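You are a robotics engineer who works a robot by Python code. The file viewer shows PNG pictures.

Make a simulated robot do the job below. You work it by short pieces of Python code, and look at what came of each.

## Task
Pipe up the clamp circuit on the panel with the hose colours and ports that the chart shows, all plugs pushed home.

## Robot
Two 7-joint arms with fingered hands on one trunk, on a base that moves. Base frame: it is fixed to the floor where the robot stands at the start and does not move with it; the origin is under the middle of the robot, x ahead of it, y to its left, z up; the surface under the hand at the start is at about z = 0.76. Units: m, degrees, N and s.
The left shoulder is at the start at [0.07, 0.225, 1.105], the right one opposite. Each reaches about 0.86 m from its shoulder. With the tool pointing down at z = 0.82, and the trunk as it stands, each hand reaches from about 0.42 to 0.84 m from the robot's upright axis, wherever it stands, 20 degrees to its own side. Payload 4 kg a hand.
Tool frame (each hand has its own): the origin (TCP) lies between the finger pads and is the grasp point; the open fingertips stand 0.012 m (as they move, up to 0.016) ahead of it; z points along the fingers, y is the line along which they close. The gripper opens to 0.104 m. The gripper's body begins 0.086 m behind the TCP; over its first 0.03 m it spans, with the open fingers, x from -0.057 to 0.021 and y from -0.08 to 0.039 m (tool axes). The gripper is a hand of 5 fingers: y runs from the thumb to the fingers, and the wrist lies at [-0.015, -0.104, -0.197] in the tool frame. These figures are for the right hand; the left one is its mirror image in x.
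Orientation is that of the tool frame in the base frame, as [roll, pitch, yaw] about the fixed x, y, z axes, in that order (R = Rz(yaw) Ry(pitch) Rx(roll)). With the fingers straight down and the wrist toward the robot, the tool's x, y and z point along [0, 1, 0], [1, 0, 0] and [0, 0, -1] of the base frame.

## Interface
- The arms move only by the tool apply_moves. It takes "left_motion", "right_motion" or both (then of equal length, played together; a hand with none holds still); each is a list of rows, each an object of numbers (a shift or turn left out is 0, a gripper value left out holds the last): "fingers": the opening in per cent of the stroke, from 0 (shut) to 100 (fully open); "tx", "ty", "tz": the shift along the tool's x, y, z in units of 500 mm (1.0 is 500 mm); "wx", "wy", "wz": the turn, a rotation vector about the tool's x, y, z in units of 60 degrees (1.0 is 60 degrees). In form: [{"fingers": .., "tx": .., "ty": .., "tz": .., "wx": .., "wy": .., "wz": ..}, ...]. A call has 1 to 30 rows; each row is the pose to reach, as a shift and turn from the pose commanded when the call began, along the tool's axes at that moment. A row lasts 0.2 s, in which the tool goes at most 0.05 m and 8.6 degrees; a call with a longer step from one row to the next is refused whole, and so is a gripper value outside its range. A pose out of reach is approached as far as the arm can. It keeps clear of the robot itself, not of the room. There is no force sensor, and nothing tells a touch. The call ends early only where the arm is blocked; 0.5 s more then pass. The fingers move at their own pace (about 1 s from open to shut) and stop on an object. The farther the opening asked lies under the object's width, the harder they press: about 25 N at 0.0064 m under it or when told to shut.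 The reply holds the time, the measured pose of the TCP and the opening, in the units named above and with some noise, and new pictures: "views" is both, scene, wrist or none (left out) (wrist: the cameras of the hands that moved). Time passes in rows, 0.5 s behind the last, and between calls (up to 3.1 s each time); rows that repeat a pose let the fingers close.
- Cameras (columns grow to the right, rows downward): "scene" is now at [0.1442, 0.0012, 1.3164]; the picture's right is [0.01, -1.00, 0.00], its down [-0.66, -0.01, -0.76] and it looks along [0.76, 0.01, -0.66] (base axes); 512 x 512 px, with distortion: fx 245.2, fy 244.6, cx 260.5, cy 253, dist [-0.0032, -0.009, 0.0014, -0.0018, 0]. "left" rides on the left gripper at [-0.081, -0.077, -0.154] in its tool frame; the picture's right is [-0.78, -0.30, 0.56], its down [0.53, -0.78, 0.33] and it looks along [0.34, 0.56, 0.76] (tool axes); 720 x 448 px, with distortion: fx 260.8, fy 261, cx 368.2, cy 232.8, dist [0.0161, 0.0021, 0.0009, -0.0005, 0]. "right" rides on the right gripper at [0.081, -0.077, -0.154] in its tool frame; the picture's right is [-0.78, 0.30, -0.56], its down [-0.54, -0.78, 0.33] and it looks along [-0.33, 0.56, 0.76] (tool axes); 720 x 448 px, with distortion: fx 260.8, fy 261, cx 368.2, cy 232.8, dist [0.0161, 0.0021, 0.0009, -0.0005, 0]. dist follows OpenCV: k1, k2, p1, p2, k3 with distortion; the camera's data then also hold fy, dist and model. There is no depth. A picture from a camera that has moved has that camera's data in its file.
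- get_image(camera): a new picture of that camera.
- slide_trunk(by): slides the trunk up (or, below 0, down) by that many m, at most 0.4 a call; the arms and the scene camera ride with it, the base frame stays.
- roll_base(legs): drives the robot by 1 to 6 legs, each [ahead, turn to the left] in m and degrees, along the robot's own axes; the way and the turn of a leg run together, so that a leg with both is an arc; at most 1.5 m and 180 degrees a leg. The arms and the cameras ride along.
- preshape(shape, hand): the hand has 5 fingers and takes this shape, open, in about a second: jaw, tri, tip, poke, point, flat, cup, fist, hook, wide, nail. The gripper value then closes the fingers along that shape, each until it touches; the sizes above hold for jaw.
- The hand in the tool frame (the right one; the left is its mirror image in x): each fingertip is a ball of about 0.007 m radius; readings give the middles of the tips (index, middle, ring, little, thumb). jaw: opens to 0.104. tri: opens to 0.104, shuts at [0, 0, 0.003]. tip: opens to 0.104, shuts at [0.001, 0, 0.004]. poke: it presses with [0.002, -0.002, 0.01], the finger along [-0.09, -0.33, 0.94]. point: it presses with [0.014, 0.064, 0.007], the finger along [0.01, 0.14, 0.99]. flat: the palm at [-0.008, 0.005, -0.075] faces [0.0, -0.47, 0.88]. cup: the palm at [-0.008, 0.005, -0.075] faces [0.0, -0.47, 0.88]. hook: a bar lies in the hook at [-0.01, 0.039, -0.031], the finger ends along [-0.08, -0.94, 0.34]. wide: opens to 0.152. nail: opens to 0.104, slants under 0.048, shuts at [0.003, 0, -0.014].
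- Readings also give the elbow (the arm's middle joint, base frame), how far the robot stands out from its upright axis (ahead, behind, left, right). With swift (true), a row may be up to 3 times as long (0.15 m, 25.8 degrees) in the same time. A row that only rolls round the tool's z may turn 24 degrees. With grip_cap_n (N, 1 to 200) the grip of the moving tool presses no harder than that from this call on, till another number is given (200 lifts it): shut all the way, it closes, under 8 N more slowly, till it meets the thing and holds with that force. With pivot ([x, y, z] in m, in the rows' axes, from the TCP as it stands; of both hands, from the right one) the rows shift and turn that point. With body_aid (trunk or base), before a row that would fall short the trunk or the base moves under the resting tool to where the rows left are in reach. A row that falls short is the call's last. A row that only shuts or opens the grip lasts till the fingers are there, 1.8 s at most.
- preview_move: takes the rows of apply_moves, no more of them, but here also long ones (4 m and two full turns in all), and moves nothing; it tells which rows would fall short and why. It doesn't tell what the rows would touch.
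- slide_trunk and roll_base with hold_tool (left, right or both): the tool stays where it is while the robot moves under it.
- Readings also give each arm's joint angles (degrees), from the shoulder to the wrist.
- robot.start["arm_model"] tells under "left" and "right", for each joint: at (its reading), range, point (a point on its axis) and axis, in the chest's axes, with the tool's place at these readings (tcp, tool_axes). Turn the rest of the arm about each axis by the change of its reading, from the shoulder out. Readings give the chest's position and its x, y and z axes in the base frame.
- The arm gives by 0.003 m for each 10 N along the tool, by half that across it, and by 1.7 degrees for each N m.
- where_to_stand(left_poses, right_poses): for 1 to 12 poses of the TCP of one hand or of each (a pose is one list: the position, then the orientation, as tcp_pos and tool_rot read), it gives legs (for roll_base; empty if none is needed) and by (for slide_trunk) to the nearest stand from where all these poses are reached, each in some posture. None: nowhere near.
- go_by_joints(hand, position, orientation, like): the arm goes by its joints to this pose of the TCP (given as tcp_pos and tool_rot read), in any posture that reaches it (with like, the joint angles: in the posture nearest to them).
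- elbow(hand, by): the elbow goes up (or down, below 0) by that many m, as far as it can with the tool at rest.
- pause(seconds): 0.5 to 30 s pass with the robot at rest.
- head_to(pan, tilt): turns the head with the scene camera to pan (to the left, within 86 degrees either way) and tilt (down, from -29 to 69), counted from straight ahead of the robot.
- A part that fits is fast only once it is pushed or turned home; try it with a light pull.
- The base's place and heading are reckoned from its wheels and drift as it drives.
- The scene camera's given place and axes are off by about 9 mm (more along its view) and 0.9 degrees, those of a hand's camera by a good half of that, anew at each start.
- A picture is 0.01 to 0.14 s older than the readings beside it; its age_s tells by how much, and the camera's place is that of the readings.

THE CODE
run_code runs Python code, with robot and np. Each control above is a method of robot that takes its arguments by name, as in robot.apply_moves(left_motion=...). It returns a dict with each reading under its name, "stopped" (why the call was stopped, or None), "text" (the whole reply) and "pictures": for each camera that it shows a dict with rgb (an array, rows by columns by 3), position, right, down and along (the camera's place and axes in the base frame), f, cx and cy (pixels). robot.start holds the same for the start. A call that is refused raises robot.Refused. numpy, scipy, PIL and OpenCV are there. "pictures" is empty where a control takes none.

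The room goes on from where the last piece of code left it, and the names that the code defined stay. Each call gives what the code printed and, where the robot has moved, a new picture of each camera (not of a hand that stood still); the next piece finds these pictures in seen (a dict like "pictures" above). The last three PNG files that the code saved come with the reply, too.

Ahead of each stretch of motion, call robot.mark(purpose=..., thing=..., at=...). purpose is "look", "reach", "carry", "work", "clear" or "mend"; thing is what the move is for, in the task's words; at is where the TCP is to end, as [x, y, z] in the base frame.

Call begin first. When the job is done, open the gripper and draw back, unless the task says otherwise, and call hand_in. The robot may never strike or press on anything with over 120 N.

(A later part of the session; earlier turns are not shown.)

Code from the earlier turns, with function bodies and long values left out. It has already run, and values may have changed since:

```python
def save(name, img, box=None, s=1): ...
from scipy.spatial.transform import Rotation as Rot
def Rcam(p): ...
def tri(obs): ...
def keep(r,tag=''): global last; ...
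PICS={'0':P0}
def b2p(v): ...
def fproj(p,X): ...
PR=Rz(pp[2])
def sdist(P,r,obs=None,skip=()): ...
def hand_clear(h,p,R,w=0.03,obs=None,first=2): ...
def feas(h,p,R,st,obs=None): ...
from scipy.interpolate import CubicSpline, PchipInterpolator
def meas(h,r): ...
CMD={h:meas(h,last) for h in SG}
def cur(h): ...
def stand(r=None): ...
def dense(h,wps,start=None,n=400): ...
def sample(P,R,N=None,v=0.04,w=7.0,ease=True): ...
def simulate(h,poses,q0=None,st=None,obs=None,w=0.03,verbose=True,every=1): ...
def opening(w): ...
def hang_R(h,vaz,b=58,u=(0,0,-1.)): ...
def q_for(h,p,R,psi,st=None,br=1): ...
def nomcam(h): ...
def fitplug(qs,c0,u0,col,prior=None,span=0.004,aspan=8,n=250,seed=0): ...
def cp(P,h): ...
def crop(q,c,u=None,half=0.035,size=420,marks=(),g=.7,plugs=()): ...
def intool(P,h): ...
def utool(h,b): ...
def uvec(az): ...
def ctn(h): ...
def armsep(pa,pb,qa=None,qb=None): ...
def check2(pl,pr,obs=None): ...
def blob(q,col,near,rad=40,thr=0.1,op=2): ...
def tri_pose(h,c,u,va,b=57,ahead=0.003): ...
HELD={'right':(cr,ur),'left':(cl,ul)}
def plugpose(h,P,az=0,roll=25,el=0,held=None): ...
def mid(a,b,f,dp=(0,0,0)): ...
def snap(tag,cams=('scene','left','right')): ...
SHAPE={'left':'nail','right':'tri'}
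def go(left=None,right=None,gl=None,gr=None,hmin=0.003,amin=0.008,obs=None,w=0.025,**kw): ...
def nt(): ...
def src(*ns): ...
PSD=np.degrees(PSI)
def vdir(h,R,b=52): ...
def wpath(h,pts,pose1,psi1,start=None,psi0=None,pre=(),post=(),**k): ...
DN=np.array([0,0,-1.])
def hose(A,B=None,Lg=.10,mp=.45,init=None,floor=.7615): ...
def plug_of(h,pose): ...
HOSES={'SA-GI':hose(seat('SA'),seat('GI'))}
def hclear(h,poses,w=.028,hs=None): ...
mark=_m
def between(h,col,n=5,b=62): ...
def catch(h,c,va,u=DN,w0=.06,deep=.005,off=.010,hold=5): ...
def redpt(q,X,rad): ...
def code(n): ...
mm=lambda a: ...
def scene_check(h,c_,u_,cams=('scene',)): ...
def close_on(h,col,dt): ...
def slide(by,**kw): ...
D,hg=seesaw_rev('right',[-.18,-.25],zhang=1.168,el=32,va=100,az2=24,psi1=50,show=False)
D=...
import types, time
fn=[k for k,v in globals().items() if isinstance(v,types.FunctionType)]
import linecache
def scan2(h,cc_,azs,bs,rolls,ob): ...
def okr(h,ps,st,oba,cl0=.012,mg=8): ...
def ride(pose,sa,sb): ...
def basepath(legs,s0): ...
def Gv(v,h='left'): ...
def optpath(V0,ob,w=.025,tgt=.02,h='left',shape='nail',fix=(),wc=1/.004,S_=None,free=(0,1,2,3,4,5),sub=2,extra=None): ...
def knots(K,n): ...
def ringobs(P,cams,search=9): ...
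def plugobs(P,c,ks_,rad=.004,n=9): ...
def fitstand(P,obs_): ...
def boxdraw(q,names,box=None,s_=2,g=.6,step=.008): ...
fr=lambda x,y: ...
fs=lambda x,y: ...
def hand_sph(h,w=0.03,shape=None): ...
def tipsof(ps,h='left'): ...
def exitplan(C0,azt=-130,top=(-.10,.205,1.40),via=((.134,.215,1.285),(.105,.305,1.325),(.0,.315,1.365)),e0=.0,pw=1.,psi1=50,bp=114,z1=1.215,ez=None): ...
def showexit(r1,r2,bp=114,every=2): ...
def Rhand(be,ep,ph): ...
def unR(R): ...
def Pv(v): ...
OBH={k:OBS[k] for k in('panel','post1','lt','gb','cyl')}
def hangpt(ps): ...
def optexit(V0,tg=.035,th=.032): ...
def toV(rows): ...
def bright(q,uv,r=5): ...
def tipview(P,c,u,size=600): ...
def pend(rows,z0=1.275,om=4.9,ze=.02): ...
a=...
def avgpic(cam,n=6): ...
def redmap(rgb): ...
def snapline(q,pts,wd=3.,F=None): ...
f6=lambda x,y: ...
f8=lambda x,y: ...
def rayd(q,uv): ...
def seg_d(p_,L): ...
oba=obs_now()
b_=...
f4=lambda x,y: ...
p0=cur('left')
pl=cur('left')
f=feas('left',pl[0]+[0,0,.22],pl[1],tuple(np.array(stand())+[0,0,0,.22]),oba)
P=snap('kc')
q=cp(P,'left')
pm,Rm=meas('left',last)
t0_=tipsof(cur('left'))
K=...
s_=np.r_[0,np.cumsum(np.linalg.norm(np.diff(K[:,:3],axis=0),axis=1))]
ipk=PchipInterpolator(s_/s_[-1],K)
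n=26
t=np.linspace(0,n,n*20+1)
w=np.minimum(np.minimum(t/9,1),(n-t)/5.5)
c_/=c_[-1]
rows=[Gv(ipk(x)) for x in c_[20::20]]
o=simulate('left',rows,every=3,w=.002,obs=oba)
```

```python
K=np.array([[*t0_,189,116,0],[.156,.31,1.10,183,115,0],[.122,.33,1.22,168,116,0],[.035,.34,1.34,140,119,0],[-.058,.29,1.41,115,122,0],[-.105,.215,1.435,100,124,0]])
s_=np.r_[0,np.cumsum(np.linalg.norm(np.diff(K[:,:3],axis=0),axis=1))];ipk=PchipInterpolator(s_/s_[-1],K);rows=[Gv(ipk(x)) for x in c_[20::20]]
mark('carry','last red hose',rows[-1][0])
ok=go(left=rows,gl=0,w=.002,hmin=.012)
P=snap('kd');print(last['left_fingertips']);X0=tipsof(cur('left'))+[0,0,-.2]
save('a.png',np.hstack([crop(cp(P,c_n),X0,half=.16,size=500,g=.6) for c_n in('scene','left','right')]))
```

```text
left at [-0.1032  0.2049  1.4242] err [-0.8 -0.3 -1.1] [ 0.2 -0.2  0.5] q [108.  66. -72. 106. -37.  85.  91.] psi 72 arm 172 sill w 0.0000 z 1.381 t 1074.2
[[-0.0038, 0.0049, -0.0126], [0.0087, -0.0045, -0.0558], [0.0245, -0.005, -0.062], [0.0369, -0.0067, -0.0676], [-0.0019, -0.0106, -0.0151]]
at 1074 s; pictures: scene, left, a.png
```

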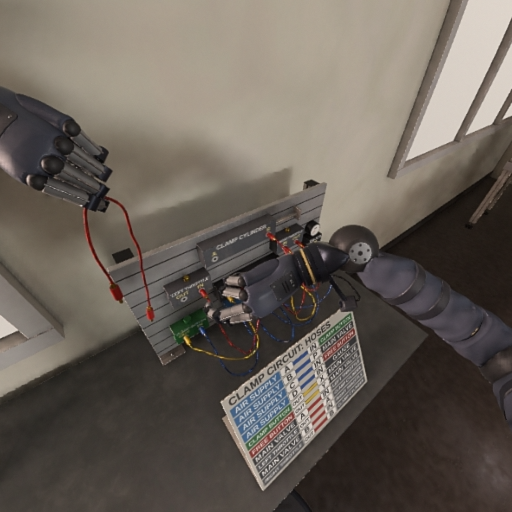

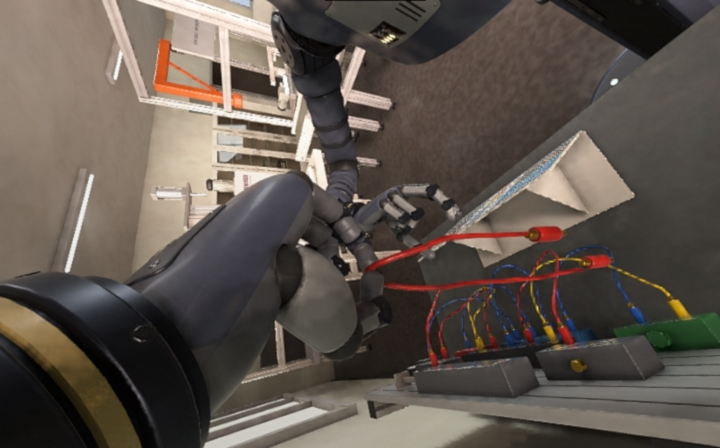

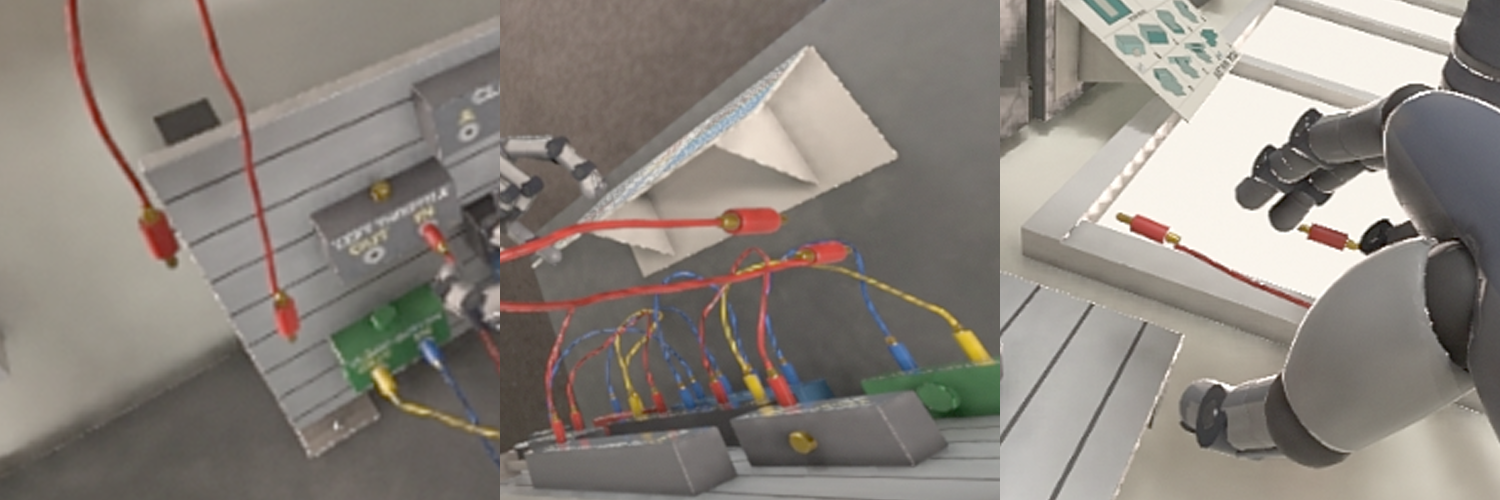

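```python
qs,ql,qr=[cp(P,c_n) for c_n in('scene','left','right')]
XB,e=tri([(qs,np.array([150.5,313.])),(ql,np.array([598.,261.]))]);XA,e2=tri([(qs,np.array([116.,292.])),(ql,np.array([549.,234.]))]);print(XB,e,XA,e2,fproj(qr,XB),fproj(qr,XA))
def trackfit(Xs,n=8,cams=('scene','left','right')):
    out=[[] for _ in Xs];Xs=[np.array(x) for x in Xs];ts=[]
    for i in range(n):
        P=snap('t',cams=cams);qq=[cp(P,c_n) for c_n in cams]
        for j,X in enumerate(Xs):
            ob=[]
            for q in qq:
                d=np.linalg.norm(X-q['position']);bb=blob(q,'red',fproj(q,X)[0],rad=int(.028/d*260),op=3 if d>.35 else 4,thr=.15)
                if bb is not None: ob.append((q,np.array(bb[:2])))
            if len(ob)>1: x,e=tri(ob);out[j].append(np.r_[x,max(e),len(ob)])
    return [np.array(o) for o in out],P
O,P=trackfit([XB,XA])
for o in O: print((o[:,:4]*1e3).round(1).T,o[:,4])
XB=mm(O[0][:,:3]);XA=mm(O[1][:,:3]);print(XB,XA)
save('a.png',np.vstack([np.hstack([crop(cp(P,c_n),X,DN,half=.05,size=400,g=.7) for c_n in('scene','left','right')]) for X in(XB,XA)]))
```

```text
[-0.0875  0.2173  1.1643] [0.0016, 0.0016] [-0.1092  0.246   1.2777] [0.0002, 0.0002] [[317.0127 252.7472]] [[406.1645 254.5327]]
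[[ -96.3]
 [ 200.4]
 [1159.2]
 [   6.9]] [3.]
[[-114.2 -113.4 -115.4 -111.  -117.7 -111.9 -115.1 -114.6]
 [ 251.1  249.3  250.7  249.9  250.1  249.8  250.2  250. ]
 [1281.  1276.4 1280.6 1280.8 1281.2 1280.  1281.1 1280.7]
 [   2.3    2.     2.1    2.     2.     2.     2.3    2.3]] [3. 3. 3. 3. 3. 3. 3. 3.]
[-0.0963  0.2004  1.1592] [-0.1143  0.2502  1.2795]
at 1080 s; pictures: a.png
```

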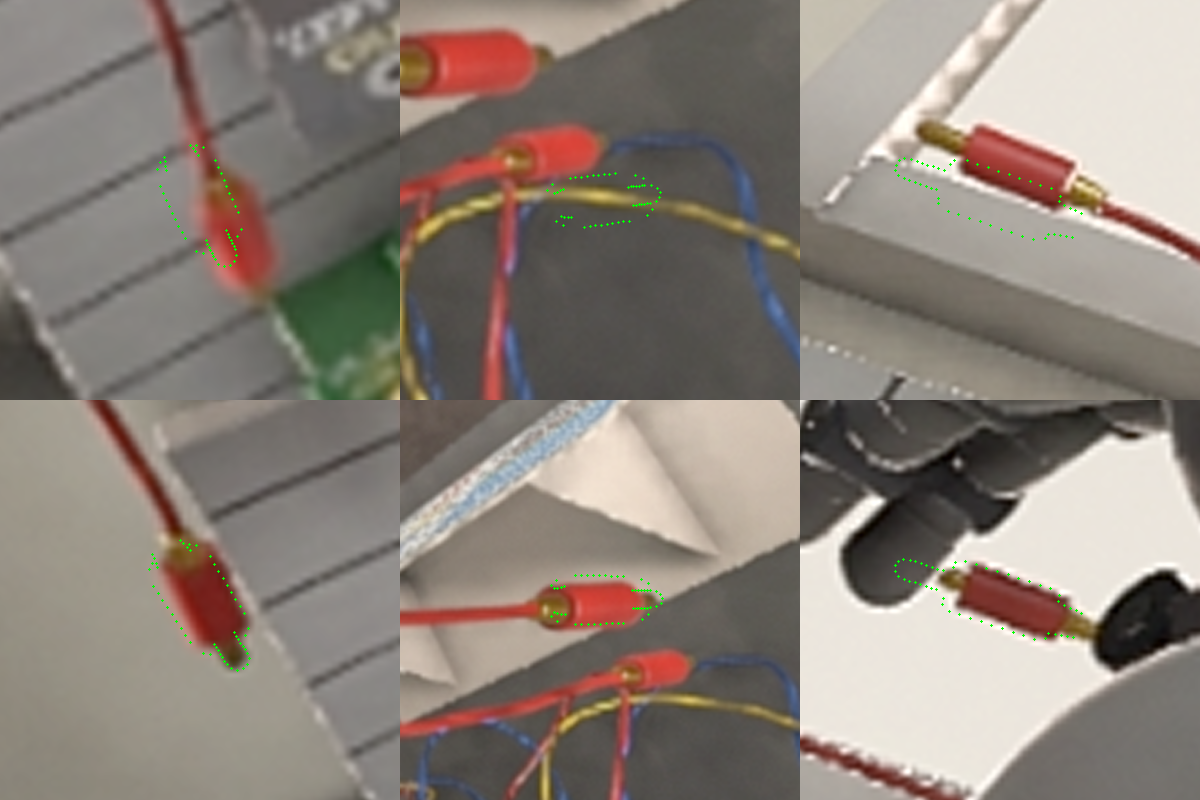

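```python
def trackone(X,h,n=10,rs=14,rh=45):
    A_,B_=[],[]
    for i in range(n):
        P=snap('t',cams=('scene',h));qs,qh=cp(P,'scene'),cp(P,h);a=blob(qs,'red',fproj(qs,X)[0],rad=rs,op=3,thr=.15);bb=blob(qh,'red',fproj(qh,X)[0],rad=rh,op=4,thr=.15)
        A_.append(a[:2] if a is not None else redpt(qs,X,rs))
        if bb is not None: B_.append(bb[:2])
    A_,B_=np.array(A_),np.array(B_);print(A_.T.round(1),B_.T.round(1));X,e=tri([(qs,mm(A_)),(qh,mm(B_))]);print(X.round(4),e);return X,P
XB,P=trackone(np.array([-.10,.205,1.162]),'right');P=snap('t')
c,u,s=fitplug([cp(P,'right')],XB,DN,'red',prior=lambda c,u:0,aspan=10,span=.01,n=400);print(c,u,s)
save('a.png',np.hstack([crop(cp(P,c_n),XB,DN,half=.05,size=400,g=.7) for c_n in('scene','left','right')]))
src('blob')
```

```text
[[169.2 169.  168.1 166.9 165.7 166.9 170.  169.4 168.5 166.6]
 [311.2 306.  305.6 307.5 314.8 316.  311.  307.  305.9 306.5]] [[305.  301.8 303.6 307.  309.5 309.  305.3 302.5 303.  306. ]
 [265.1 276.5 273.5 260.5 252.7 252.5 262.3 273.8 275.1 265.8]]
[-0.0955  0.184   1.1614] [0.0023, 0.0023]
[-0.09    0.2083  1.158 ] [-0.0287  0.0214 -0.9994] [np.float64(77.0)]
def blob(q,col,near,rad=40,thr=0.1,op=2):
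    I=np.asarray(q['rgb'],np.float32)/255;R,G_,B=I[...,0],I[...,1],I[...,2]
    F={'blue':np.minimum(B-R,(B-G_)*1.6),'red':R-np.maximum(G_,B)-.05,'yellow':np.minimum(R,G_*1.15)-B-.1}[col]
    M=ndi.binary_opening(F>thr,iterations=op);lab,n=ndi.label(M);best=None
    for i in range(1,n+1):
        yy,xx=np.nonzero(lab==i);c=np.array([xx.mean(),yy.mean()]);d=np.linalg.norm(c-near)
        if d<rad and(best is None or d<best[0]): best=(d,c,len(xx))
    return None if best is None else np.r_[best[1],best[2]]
at 1085 s; pictures: a.png
```

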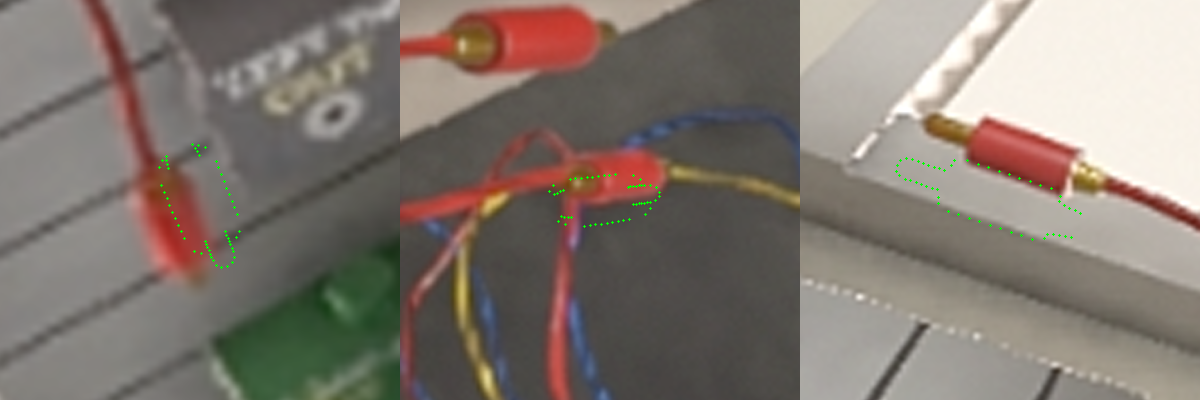

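```python
def trackfit2(X,cams,n=8,span=.012):
    Ps=[snap('t',cams=cams) for i in range(n)];ob=[]
    for cn in cams:
        uv=[]
        for P in Ps:
            q=cp(P,cn);c,u,s=fitplug([q],X,DN,'red',prior=lambda c,u:(u[0]**2+u[1]**2)/.1**2+((c-X)@(X-q['position'])/np.linalg.norm(X-q['position'])/.004)**2,aspan=5,span=span,n=250);uv.append(np.r_[fproj(q,c)[0],s[0]])
        uv=np.array(uv);print(cn,uv.T.round(1));g=uv[:,2]>.6*uv[:,2].max();ob.append((q,mm(uv[g,:2])))
    X,e=tri(ob);print(X.round(4),e);return X,Ps[-1]
XB,P=trackfit2(np.array([-.098,.192,1.16]),('scene','right'),n=9)
for va in(-158,-148,-138):
    tp=tri_pose('right',XB,DN,va);print(va,okr('right',tp,stand(),oba),hand_clear('right',*tp,.066,oba)[:2],hclear('right',[tp],.066,hs=[XA+np.outer(np.arange(-.027,.1,.005),[0,0,1])]),armsep(cur('left'),tp,np.array(last['left_joint angles']),q_for('right',*tp,60)))
print(tipsof(cur('left')),cur('right')[0])
```

```text
scene [[166.8 169.6 171.7 172.8 171.8 170.8 167.4 166.1 164.6]
 [311.6 310.9 309.7 307.9 306.2 305.9 306.2 307.6 308.6]
 [ 59.   64.   62.   58.   59.   60.   56.   58.   55. ]]
right [[306.9 305.6 304.4 303.8 303.5 304.  306.3 306.9 307.8]
 [258.6 261.5 264.  267.7 269.5 269.5 268.1 265.1 263. ]
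 [ 75.   79.   75.   77.   81.   77.   72.   71.   70. ]]
[-0.0963  0.1821  1.1628] [0.0007, 0.0007]
-158 (0, 140, 100) (np.float64(0.1095664106820669), 'lt') [50] 0.17246688178491854
-148 (0, 140, 92) (np.float64(0.10247393223152944), 'lt') [56] 0.17435529712109732
-138 (4, 140, 83) (np.float64(0.09582207858859357), 'lt') [62] 0.1764101040521994
[-0.105  0.215  1.435] [-0.1894  0.0936  1.2396]
at 1089 s; pictures: none, as the robot has not moved
```

```python
c=XB.copy();mark('reach','hanging plug of the last red hose',tri_pose('right',c,DN,-148)[0])
ok=catch('right',c,-148,w0=.066,deep=.008,hold=6);ct,ut,z0=between('right','red',n=4,b=60)
pm,Rm=meas('right',last);x=(PR.T@Rm).T@(c-b2p(pm));print('expected',x*1e3,'z0',(x[2]-x[0]*.6)*1e3);P=scene_check('right',ct,ut)
pm,Rm=meas('right',last);save('c.png',crop(cp(P,'left'),b2p(pm),half=.045,size=520,plugs=[(b2p(pm)+PR.T@Rm@ct,PR.T@Rm@ut)]))
```

```text
right at [-0.099   0.1805  1.1675] err [0.  0.7 0.9] [-0.1  0.   0. ] q [ 53.  12. -62.  93. -77.  59.  56.] psi 52 arm 172 chart w 0.0234 z 1.381 t 1094.8
x [-2.1 -1.3  0.1  0.1] y [1.9 2.4 0.6 0.5] z0 [13.  12.   7.4  7.2] [59. 60. 84. 82.]
expected [ 3.638  -0.5842  5.0824] z0 2.899527659923517
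[-0.0923  0.1869  1.1647] [ 0.047  0.023 -0.998]
at 1095 s; pictures: scene, right, a.png, b.png, c.png
```

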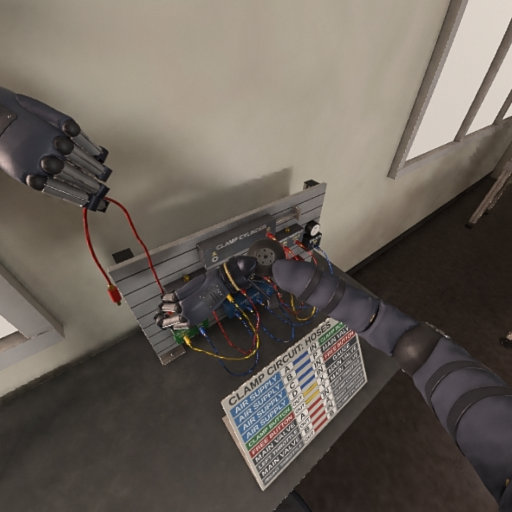

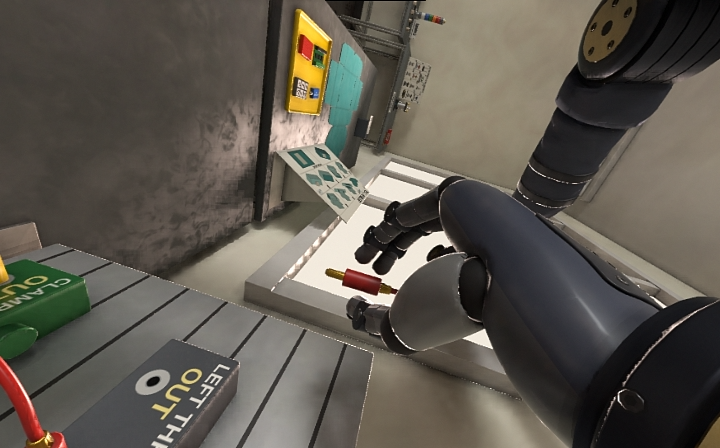

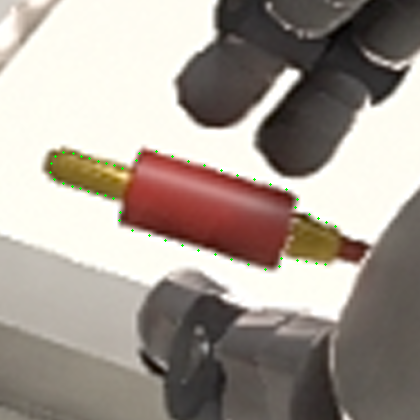

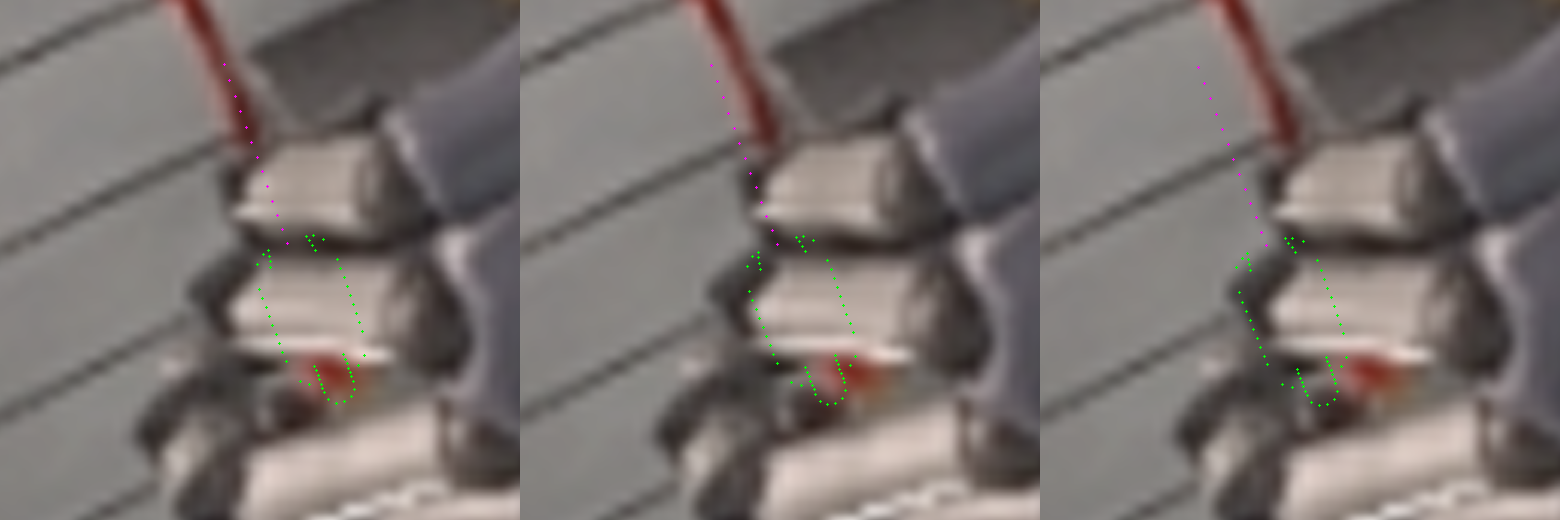

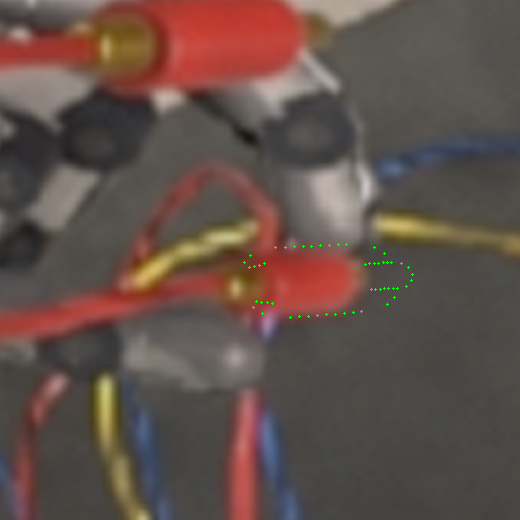

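```python
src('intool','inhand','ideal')
res_=[]
for i in range(4):
    P=snap('g');pm,Rm=meas('right',last);pc,Rc=CMD['right'];p_,R_=b2p(pm),PR.T@Rm
    qr_,ql_=cp(P,'right'),cp(P,'left')
    c,u,s=fitplug([qr_,ql_],np.array([-.0965,.1825,1.163]),DN,'red',prior=lambda c,u:(u[0]**2+u[1]**2)/.15**2,aspan=6,span=.004,n=250)
    t_,Rn=nomcam('right');qt=intool(P,'right');M=Rcam(qt)@Rcam(qr_).T;x=qt['position']+M@(c-qr_['position']);ux=M@u
    print(c.round(4),u.round(3),s,'tool',(x*1e3).round(1),ux.round(3),'z0 %.1f'%((x[2]-x[0]*ux[2]/ux[0])*1e3))
save('a.png',np.hstack([crop(q,c,u,half=.035,size=460) for q in(qr_,ql_,cp(P,'scene'))]));print(last['right_fingertips'])
```

```text
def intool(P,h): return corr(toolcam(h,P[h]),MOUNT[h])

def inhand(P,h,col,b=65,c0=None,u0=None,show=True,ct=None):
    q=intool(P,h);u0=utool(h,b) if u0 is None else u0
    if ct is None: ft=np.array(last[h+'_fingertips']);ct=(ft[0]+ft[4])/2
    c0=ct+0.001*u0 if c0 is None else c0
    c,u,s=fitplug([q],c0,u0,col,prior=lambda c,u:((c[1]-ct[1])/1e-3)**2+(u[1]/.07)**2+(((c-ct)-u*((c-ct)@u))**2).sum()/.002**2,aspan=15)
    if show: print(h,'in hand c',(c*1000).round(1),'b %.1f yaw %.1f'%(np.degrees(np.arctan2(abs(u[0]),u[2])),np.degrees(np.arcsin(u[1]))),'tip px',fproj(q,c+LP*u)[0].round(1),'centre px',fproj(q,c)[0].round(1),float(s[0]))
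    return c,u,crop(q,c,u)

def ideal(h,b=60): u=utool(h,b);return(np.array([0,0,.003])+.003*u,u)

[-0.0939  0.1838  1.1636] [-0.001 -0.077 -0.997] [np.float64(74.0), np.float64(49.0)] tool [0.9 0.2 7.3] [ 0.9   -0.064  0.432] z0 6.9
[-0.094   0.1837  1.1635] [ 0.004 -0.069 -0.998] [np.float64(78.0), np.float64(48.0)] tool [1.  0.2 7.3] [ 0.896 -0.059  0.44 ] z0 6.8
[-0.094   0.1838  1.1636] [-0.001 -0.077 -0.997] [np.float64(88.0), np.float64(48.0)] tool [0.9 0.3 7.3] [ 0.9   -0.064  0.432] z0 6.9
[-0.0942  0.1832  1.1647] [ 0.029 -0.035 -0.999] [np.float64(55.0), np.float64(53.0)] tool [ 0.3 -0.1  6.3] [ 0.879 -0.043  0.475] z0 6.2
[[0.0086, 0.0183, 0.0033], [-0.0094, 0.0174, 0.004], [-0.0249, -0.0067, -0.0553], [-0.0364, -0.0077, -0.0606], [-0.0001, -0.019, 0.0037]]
at 1095 s; pictures: a.png
```

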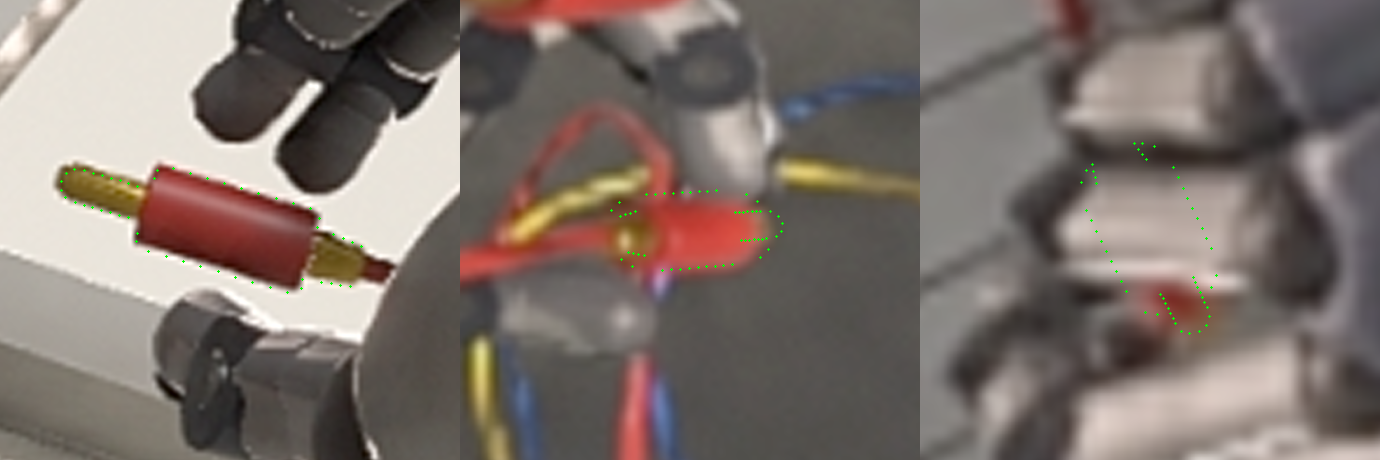

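```python
o2=close_on('right','red',(-.0012,.0004,.0019))
P=PICS['g'];pm,Rm=meas('right',last);save('c.png',crop(cp(P,'left'),b2p(pm),half=.035,size=520))
```

```text
right at [-0.0973  0.182   1.1677] err [-0.1  0.8  1.2] [-0.1 -0.  -0. ] q [ 53.  12. -62.  93. -77.  59.  56.] psi 52 arm 172 chart w 0.0079 z 1.381 t 1096.8
index 24.8 middle 24.5 [[0.0082, 0.011, 0.0046], [-0.0084, 0.0107, 0.0044], [-0.0001, -0.0138, 0.0031]]
45 [ 2.8 -1.4  3.6] yaw 6.1 [np.float64(45.0)] z0 0.9
55 [ 2.2 -1.2  3.6] yaw 1.7 [np.float64(47.0)] z0 2.0
62 [ 2.1 -1.2  3.4] yaw -1.2 [np.float64(47.0)] z0 2.3
70 [ 1.8 -1.   4.5] yaw -3.9 [np.float64(46.0)] z0 3.8
[-0.095   0.1829  1.1653] [ 0.088  0.089 -0.992]
at 1097 s; pictures: scene, right, a.png, b.png, c.png
```

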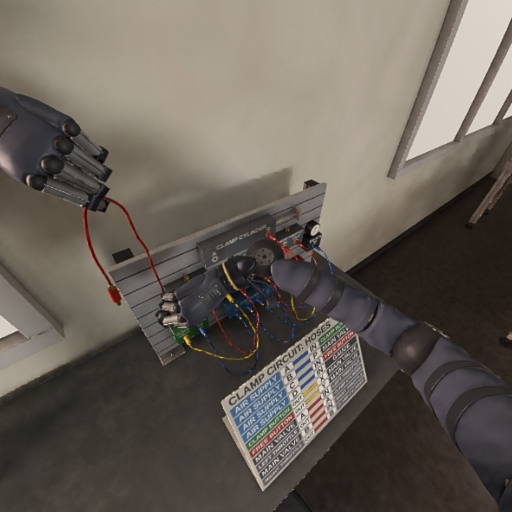

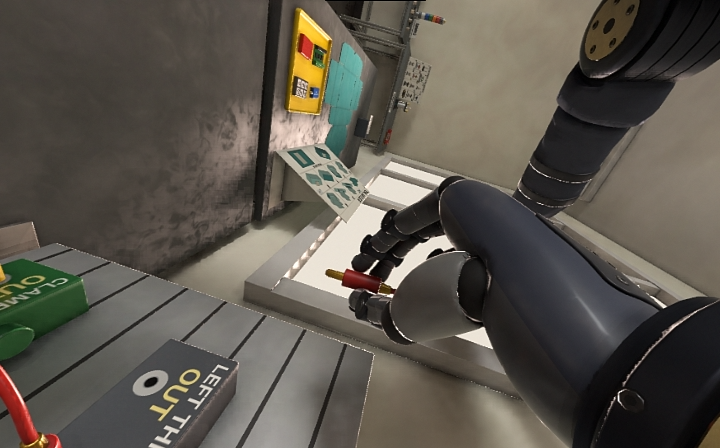

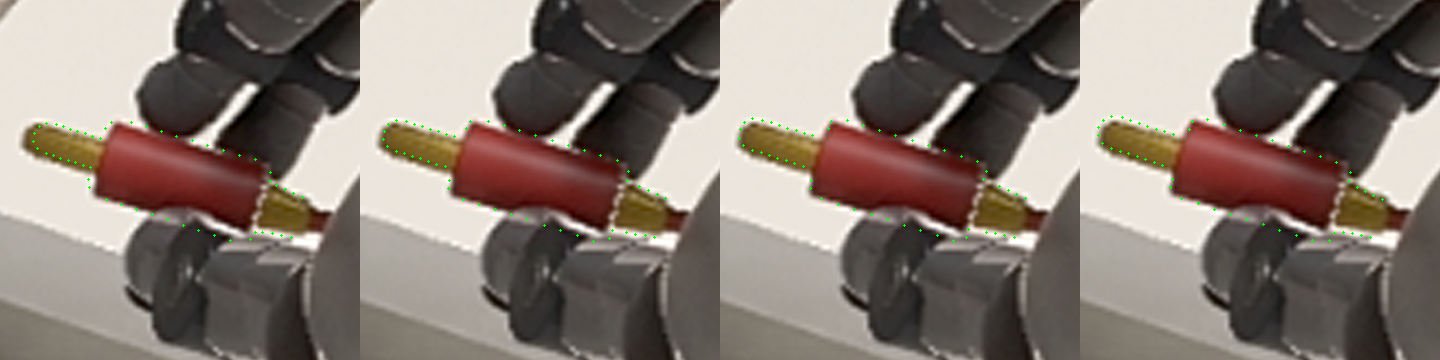

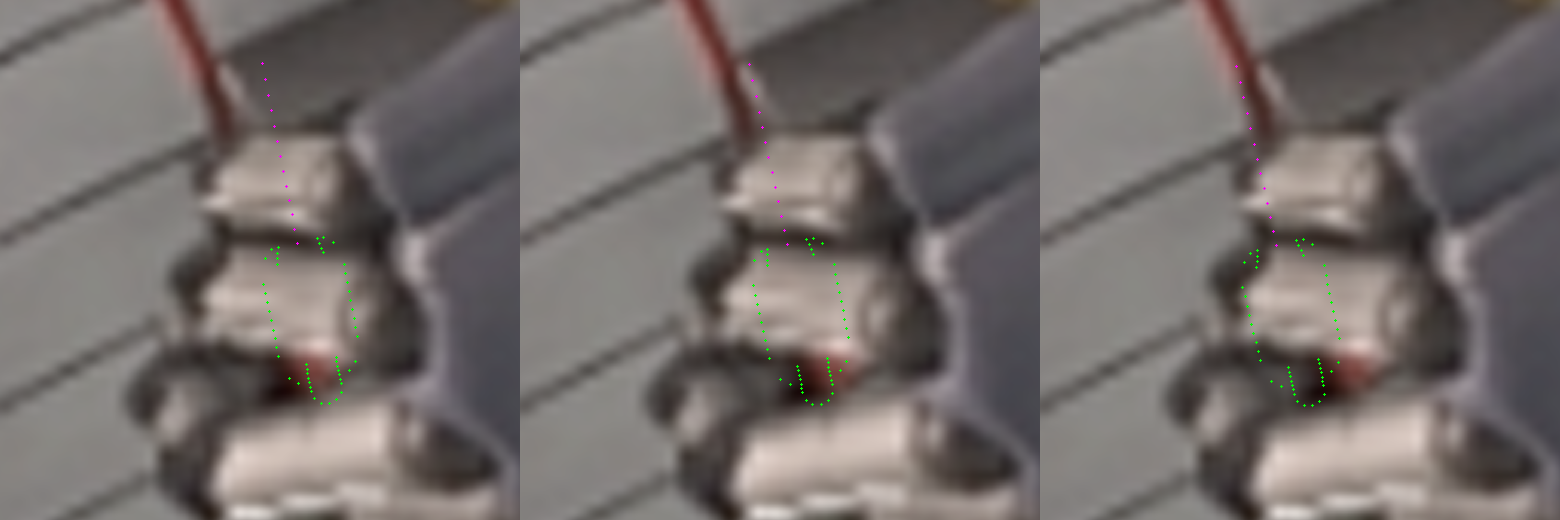

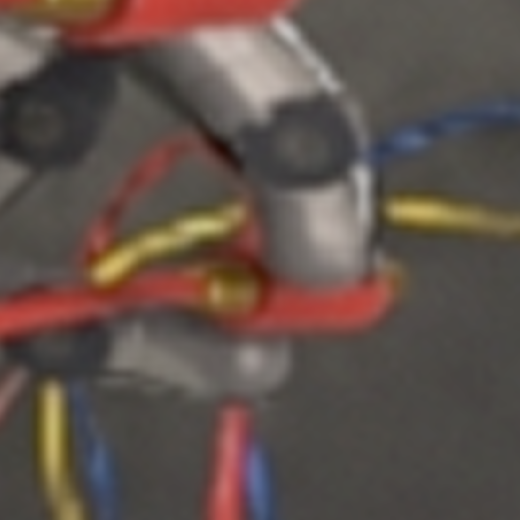

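```python
u_=utool('right',63);u_[1]=-.03;HELD['right']=(np.array([.0021,-.0012,.0038]),u_/np.linalg.norm(u_))
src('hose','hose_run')
def seesaw_cage(xy,zh=1.168,va=80,az2=24,lv=((-.115,.285,1.415),(-.135,.275,1.36)),rv=((-.125,.095,1.27),(-.11,.075,1.45)),psi1=70,psi2=103):
    hd=stand()[2];hi=plugpose('right',[0,0,1.5],hd+az2,55,20);Hh=hose(plug_of('right',hi));hg=Hh[-1]+.021*DN;d=np.r_[xy,zh]-hg;hi=(hi[0]+d,hi[1]);hg=hg+d
    R=hang_R('left',va,60);rel=(hg+[0,0,.163]+.012*uvec(va)-R@ctn('left'),R)
    d1=dense('left',[(np.array(v)-mid(cur('left'),rel,f)[1]@ctn('left'),mid(cur('left'),rel,f)[1]) for v,f in zip(lv,(.3,.7))]+[rel]);d2=wpath('right',[np.array(v) for v in rv],hi,psi2)
    n=max(len(sample(*d1,w=8.3)),len(sample(*d2,w=8.3)));D={'left':sample(*d1,N=n),'right':sample(*d2,N=n,w=8.3)};return D,hg
D,hg=seesaw_cage([-.14,.17]);check2(D['left'],D['right']);print(hg,D['right'][-1][0],len(D['left']))
a=simulate('left',D['left'],verbose=False);b_=simulate('right',D['right'],verbose=False)
for i,(l,r) in enumerate(zip(D['left'],D['right'])):
    if i%2==0 or i==len(a)-1:
        c,u=plug_of('right',r);t_=tipsof(l);Aleg=t_+.03*(l[1]@np.array([-1,0,0]))*[1,1,0]+np.outer(np.arange(-.19,-.01,.01),[0,0,1])
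        print(i,t_.round(3),c.round(3),u.round(2),'span %.3f'%(np.linalg.norm(t_-(c-.045*u))+.045),'sep %d'%(1e3*armsep(l,r,a[i][0],b_[i][0])),'A-right',hclear('right',[r],.01,hs=[Aleg]),a[i][0].round().astype(int),b_[i][0].round().astype(int))
tp=tri_pose('left',hg,DN,82,b=60);print(okr('left',tp,stand(),oba),hand_clear('left',tp[0]+.055*vdir('left',tp[1],60),tp[1],.1,oba))
```

```text
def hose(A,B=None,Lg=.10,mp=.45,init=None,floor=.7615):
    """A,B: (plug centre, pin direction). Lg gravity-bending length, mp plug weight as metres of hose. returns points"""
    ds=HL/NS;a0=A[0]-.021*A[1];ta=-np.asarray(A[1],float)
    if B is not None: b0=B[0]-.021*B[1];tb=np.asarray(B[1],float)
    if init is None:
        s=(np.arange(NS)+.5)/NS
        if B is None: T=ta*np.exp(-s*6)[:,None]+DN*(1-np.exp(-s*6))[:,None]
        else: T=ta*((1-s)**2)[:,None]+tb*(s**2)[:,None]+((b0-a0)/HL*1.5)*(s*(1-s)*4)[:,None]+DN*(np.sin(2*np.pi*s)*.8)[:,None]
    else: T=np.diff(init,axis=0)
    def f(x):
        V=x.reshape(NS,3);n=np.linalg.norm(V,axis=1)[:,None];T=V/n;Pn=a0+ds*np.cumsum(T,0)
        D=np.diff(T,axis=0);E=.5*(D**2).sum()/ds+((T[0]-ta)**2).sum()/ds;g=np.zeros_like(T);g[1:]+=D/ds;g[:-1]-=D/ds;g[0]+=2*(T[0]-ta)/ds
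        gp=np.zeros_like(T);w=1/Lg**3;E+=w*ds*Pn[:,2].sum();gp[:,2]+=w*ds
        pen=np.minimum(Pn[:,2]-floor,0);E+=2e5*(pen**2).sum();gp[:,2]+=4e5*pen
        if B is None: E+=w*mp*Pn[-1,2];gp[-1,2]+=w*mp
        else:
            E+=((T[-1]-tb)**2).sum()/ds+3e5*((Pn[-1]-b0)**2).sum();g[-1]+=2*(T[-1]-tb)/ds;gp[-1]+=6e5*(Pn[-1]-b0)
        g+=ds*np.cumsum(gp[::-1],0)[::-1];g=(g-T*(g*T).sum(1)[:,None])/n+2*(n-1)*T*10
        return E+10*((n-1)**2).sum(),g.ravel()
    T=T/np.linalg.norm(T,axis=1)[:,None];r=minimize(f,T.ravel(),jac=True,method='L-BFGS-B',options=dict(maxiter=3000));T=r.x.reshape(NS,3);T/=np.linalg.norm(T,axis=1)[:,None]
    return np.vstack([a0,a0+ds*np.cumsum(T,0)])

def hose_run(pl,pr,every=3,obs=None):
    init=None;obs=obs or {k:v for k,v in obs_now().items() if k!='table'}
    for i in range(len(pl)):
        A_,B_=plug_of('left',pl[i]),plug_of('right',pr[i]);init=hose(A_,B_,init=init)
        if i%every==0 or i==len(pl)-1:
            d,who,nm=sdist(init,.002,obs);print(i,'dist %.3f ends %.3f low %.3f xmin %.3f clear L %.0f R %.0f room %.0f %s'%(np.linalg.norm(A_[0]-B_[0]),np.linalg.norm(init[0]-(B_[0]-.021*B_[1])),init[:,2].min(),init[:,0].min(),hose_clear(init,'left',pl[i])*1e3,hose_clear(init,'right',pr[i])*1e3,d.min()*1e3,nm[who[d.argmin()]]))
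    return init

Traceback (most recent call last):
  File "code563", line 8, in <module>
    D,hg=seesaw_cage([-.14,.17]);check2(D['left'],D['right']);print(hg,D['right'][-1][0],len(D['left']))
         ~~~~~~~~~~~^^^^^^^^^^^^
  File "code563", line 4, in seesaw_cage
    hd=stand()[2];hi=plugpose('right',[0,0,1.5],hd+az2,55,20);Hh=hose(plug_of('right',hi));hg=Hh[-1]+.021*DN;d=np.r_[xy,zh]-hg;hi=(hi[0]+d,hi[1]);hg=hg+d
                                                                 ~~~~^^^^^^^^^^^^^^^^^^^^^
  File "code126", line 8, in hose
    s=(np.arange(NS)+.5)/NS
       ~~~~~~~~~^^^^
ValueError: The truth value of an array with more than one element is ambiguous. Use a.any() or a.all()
at 1097 s; pictures: none, as the robot has not moved
```

```python
import ast,dis
NS=len(HOSES['R3'])-1
ks=sorted([k for k in linecache.cache if k.startswith('code') and k[4:].isdigit()],key=lambda k:int(k[4:]))
def stores(co): return {i.argval for i in dis.get_instructions(co) if i.opname in('STORE_NAME','STORE_GLOBAL')}
def loads(co):
    s={i.argval for i in dis.get_instructions(co) if i.opname=='LOAD_GLOBAL'}
    for c_ in co.co_consts:
        if isinstance(c_,types.CodeType): s|=loads(c_)
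    return s
new=set()
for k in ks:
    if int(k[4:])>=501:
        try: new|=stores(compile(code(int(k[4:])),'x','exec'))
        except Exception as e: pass
for nme,f_ in list(globals().items()):
    if isinstance(f_,types.FunctionType) and f_.__code__.co_filename.startswith('code') and int(f_.__code__.co_filename[4:])<501:
        x=loads(f_.__code__)&new-{'hand_sph'}
        if x: print(nme,x,end='; ')
print(NS,[n for n in fn if not isinstance(globals()[n],types.FunctionType)])
D,hg=seesaw_cage([-.14,.17]);check2(D['left'],D['right']);print(hg,D['right'][-1][0],len(D['left']))
def showss(D,hg):
  a=simulate('left',D['left'],verbose=False);b_=simulate('right',D['right'],verbose=False)
  for i,(l,r) in enumerate(zip(D['left'],D['right'])):
    if i%2==0 or i==len(a)-1:
        c,u=plug_of('right',r);t_=tipsof(l);Aleg=t_+.03*(l[1]@np.array([-1,0,0]))*[1,1,0]+np.outer(np.arange(-.19,-.01,.01),[0,0,1])
        print(i,t_.round(3),c.round(3),u.round(2),'span %.3f'%(np.linalg.norm(t_-(c-.045*u))+.045),'sep %d'%(1e3*armsep(l,r,a[i][0],b_[i][0])),'A-right',hclear('right',[r],.01,hs=[Aleg]),a[i][0].round().astype(int),b_[i][0].round().astype(int))
showss(D,hg)
tp=tri_pose('left',hg,DN,82,b=60);print(okr('left',tp,stand(),oba),hand_clear('left',tp[0]+.055*vdir('left',tp[1],60),tp[1],.1,oba))
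```

```text
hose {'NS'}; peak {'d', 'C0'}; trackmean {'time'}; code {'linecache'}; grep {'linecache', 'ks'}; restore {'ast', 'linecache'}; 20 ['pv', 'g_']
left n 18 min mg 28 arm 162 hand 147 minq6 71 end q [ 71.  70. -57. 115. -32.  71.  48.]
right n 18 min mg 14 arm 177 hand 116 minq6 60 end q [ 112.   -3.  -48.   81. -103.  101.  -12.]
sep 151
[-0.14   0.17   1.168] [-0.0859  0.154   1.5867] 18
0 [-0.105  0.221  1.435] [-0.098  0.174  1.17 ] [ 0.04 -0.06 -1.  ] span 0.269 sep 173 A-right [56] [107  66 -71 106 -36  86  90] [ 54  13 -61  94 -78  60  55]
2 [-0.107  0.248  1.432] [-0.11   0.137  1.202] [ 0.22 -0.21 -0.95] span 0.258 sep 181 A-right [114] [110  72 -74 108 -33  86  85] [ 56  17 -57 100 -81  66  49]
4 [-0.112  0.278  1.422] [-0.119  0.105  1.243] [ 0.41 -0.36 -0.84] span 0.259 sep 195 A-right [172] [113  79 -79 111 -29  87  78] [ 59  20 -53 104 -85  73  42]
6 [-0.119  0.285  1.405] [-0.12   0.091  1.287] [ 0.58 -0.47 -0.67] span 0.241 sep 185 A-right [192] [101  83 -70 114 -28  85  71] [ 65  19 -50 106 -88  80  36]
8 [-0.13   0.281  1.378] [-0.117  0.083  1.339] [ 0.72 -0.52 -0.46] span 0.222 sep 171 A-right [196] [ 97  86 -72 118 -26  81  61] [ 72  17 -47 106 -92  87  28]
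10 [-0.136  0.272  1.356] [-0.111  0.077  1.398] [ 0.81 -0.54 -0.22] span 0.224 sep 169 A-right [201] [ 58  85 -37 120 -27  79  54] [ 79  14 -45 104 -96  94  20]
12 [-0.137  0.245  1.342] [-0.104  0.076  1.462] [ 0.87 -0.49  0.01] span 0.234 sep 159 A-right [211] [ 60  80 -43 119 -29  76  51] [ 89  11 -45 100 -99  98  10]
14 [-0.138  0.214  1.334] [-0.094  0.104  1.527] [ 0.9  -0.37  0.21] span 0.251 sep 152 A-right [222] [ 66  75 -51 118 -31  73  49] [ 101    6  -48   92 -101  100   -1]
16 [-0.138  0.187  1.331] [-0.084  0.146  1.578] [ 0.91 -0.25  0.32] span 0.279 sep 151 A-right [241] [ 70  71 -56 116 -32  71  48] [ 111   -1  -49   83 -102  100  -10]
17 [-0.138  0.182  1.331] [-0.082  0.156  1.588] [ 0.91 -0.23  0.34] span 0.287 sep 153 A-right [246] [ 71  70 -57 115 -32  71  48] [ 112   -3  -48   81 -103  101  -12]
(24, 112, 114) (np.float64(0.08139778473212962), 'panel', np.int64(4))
at 1097 s; pictures: none, as the robot has not moved
```

```python
D,hg=seesaw_cage([-.14,.17],lv=((-.112,.248,1.415),(-.13,.235,1.36)));check2(D['left'],D['right'])
mark('carry','last red hose',D['right'][-1][0])
ok=go(left=D['left'],right=D['right'],gl=0,gr=0,w=.013)
ft=np.array(last['right_fingertips']);print(ft[[0,1,4]].tolist())
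P=snap('ke');save('a.png',np.hstack([crop(cp(P,c_n),hg+[0,0,.1],half=.16,size=500,g=.6) for c_n in('scene','left')]))
if ok and ft[0,1]-ft[4,1]>.017:
    rel=cur('left');tp=tri_pose('left',hg,DN,82,b=60);v=vdir('left',rel[1],60);pre=(tp[0]+.06*v,tp[1])
    rr=[rel,rel]+sample(*dense('left',[(rel[0]+.04*v-[0,0,.012],rel[1]),(pre[0]+[0,0,.06],pre[1]),pre]),v=.03)
    mark('reach','hanging plug of the last red hose',tp[0])
    if go(left=rr,gl=[opening(w) for w in(.02,.03,.04,.05,.06,.07,.08,.09)]):
        keep(robot.preshape(shape='tri',hand='left'));SHAPE['left']='tri'
        P=snap('kf');save('b.png',np.hstack([crop(cp(P,c_n),hg,DN,half=.06,size=500,g=.6) for c_n in('scene','left')]))
```

```text
left n 18 min mg 30 arm 162 hand 147 minq6 73 end q [ 64.  68. -48. 115. -35.  73.  51.]
right n 18 min mg 14 arm 177 hand 116 minq6 60 end q [ 112.   -3.  -48.   81. -103.  101.  -12.]
sep 135
left at [-0.1403  0.168   1.3258] err [ 0.4  0.  -0.8] [ 0.3 -0.3  0.4] q [ 85.  72. -73. 116. -28.  68.  44.] psi 82 arm 169 sill w 0.0000 z 1.381 t 1100.8
right at [-0.0859  0.154   1.5867] err [-0.8  1.7  2.4] [ 0.1  0.2 -0.4] q [119.   2. -58.  80. -94.  93. -10.] psi 85 arm 450 chart w 0.0101 z 1.381 t 1100.8
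[[0.009, 0.0111, 0.0038], [-0.0084, 0.0107, 0.0044], [-0.0009, -0.0132, 0.0016]]
left at [-0.1291  0.2322  1.1728] err [ 0.5 -0.4 -0.9] [-0.2 -0.2  0.1] q [ 65.  83. -82. 116. -30.  64.  15.] psi 97 arm 148 panel w 0.0879 z 1.381 t 1104.6
at 1106 s; pictures: scene, right, left, a.png, b.png
```

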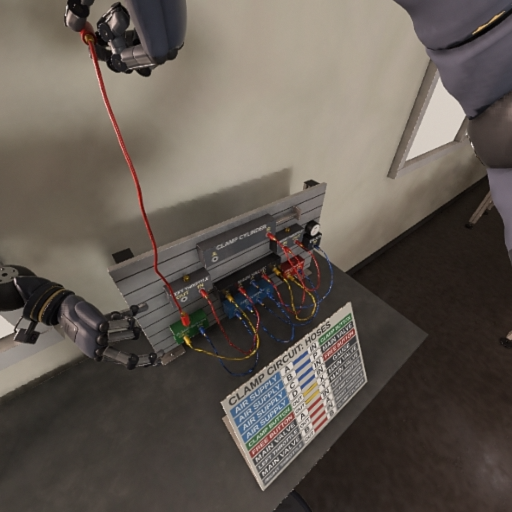

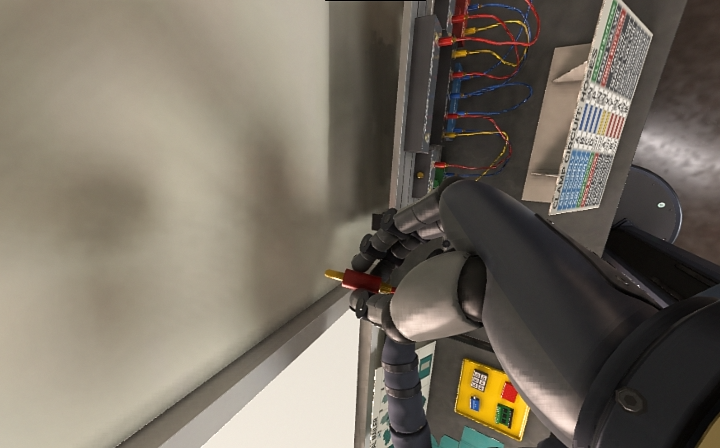

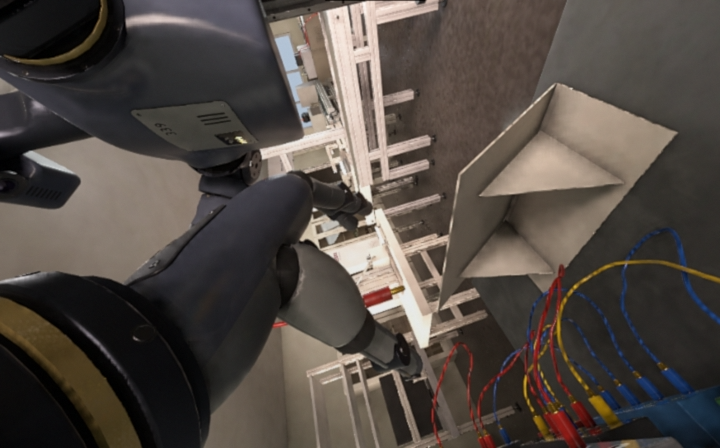

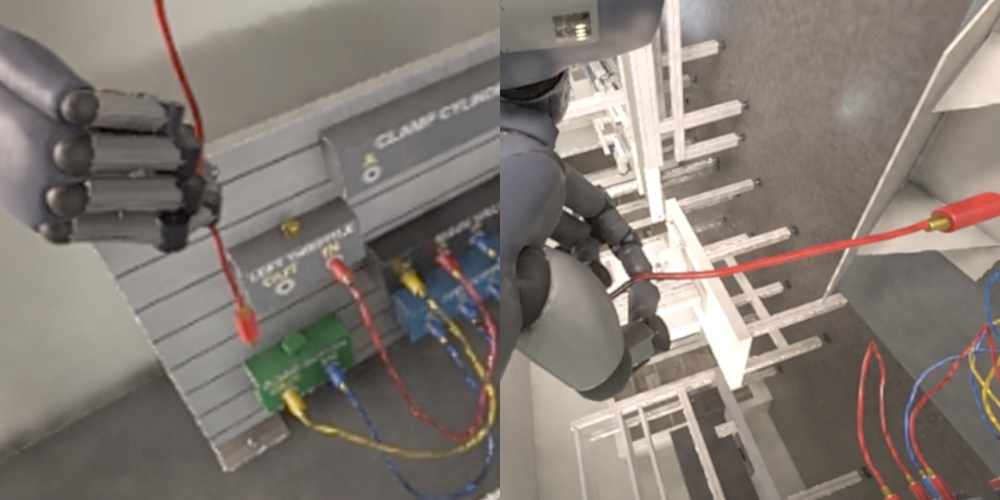

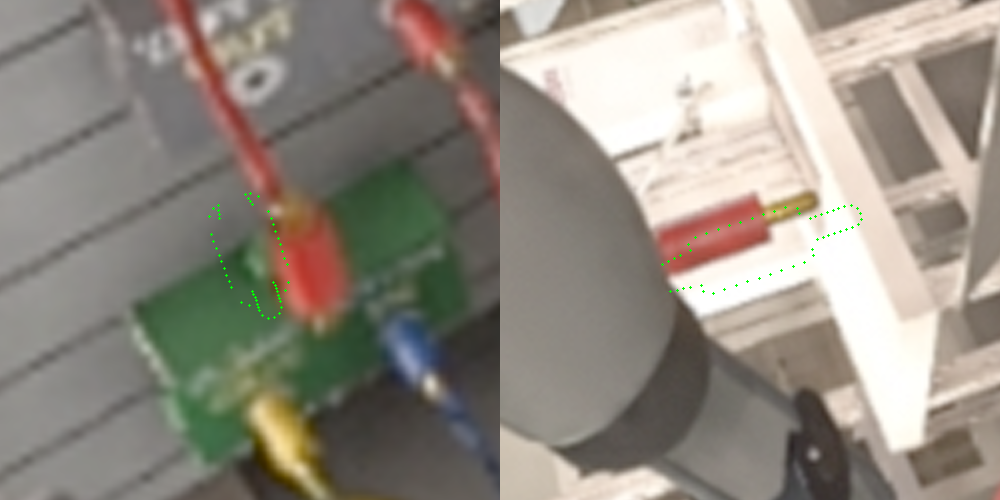

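```python
X,P=trackfit2(hg+[-.003,-.013,.003],('scene','left'),n=7,span=.009)
save('a.png',np.hstack([crop(cp(P,c_n),X,DN,half=.045,size=500,g=.7) for c_n in('scene','left')]));print(last['right_fingertips'])
```

```text
scene [[187.  186.9 186.3 185.2 184.2 183.5 183.4]
 [317.8 318.1 318.1 317.4 317.5 316.9 316.7]
 [ 64.   62.   65.   62.   66.   62.   64. ]]
left [[376.6 376.7 377.4 377.6 378.1 378.6 378.9]
 [299.  298.8 299.6 300.4 301.5 302.9 303.5]
 [ 61.   60.   64.   65.   60.   60.   62. ]]
[-0.1426  0.1656  1.1739] [0.0016, 0.0016]
[[0.009, 0.0111, 0.0038], [-0.009, 0.0106, 0.0043], [-0.0246, -0.0057, -0.0603], [-0.0368, -0.0067, -0.0667], [0.0003, -0.0124, 0.0037]]
at 1109 s; pictures: a.png
```

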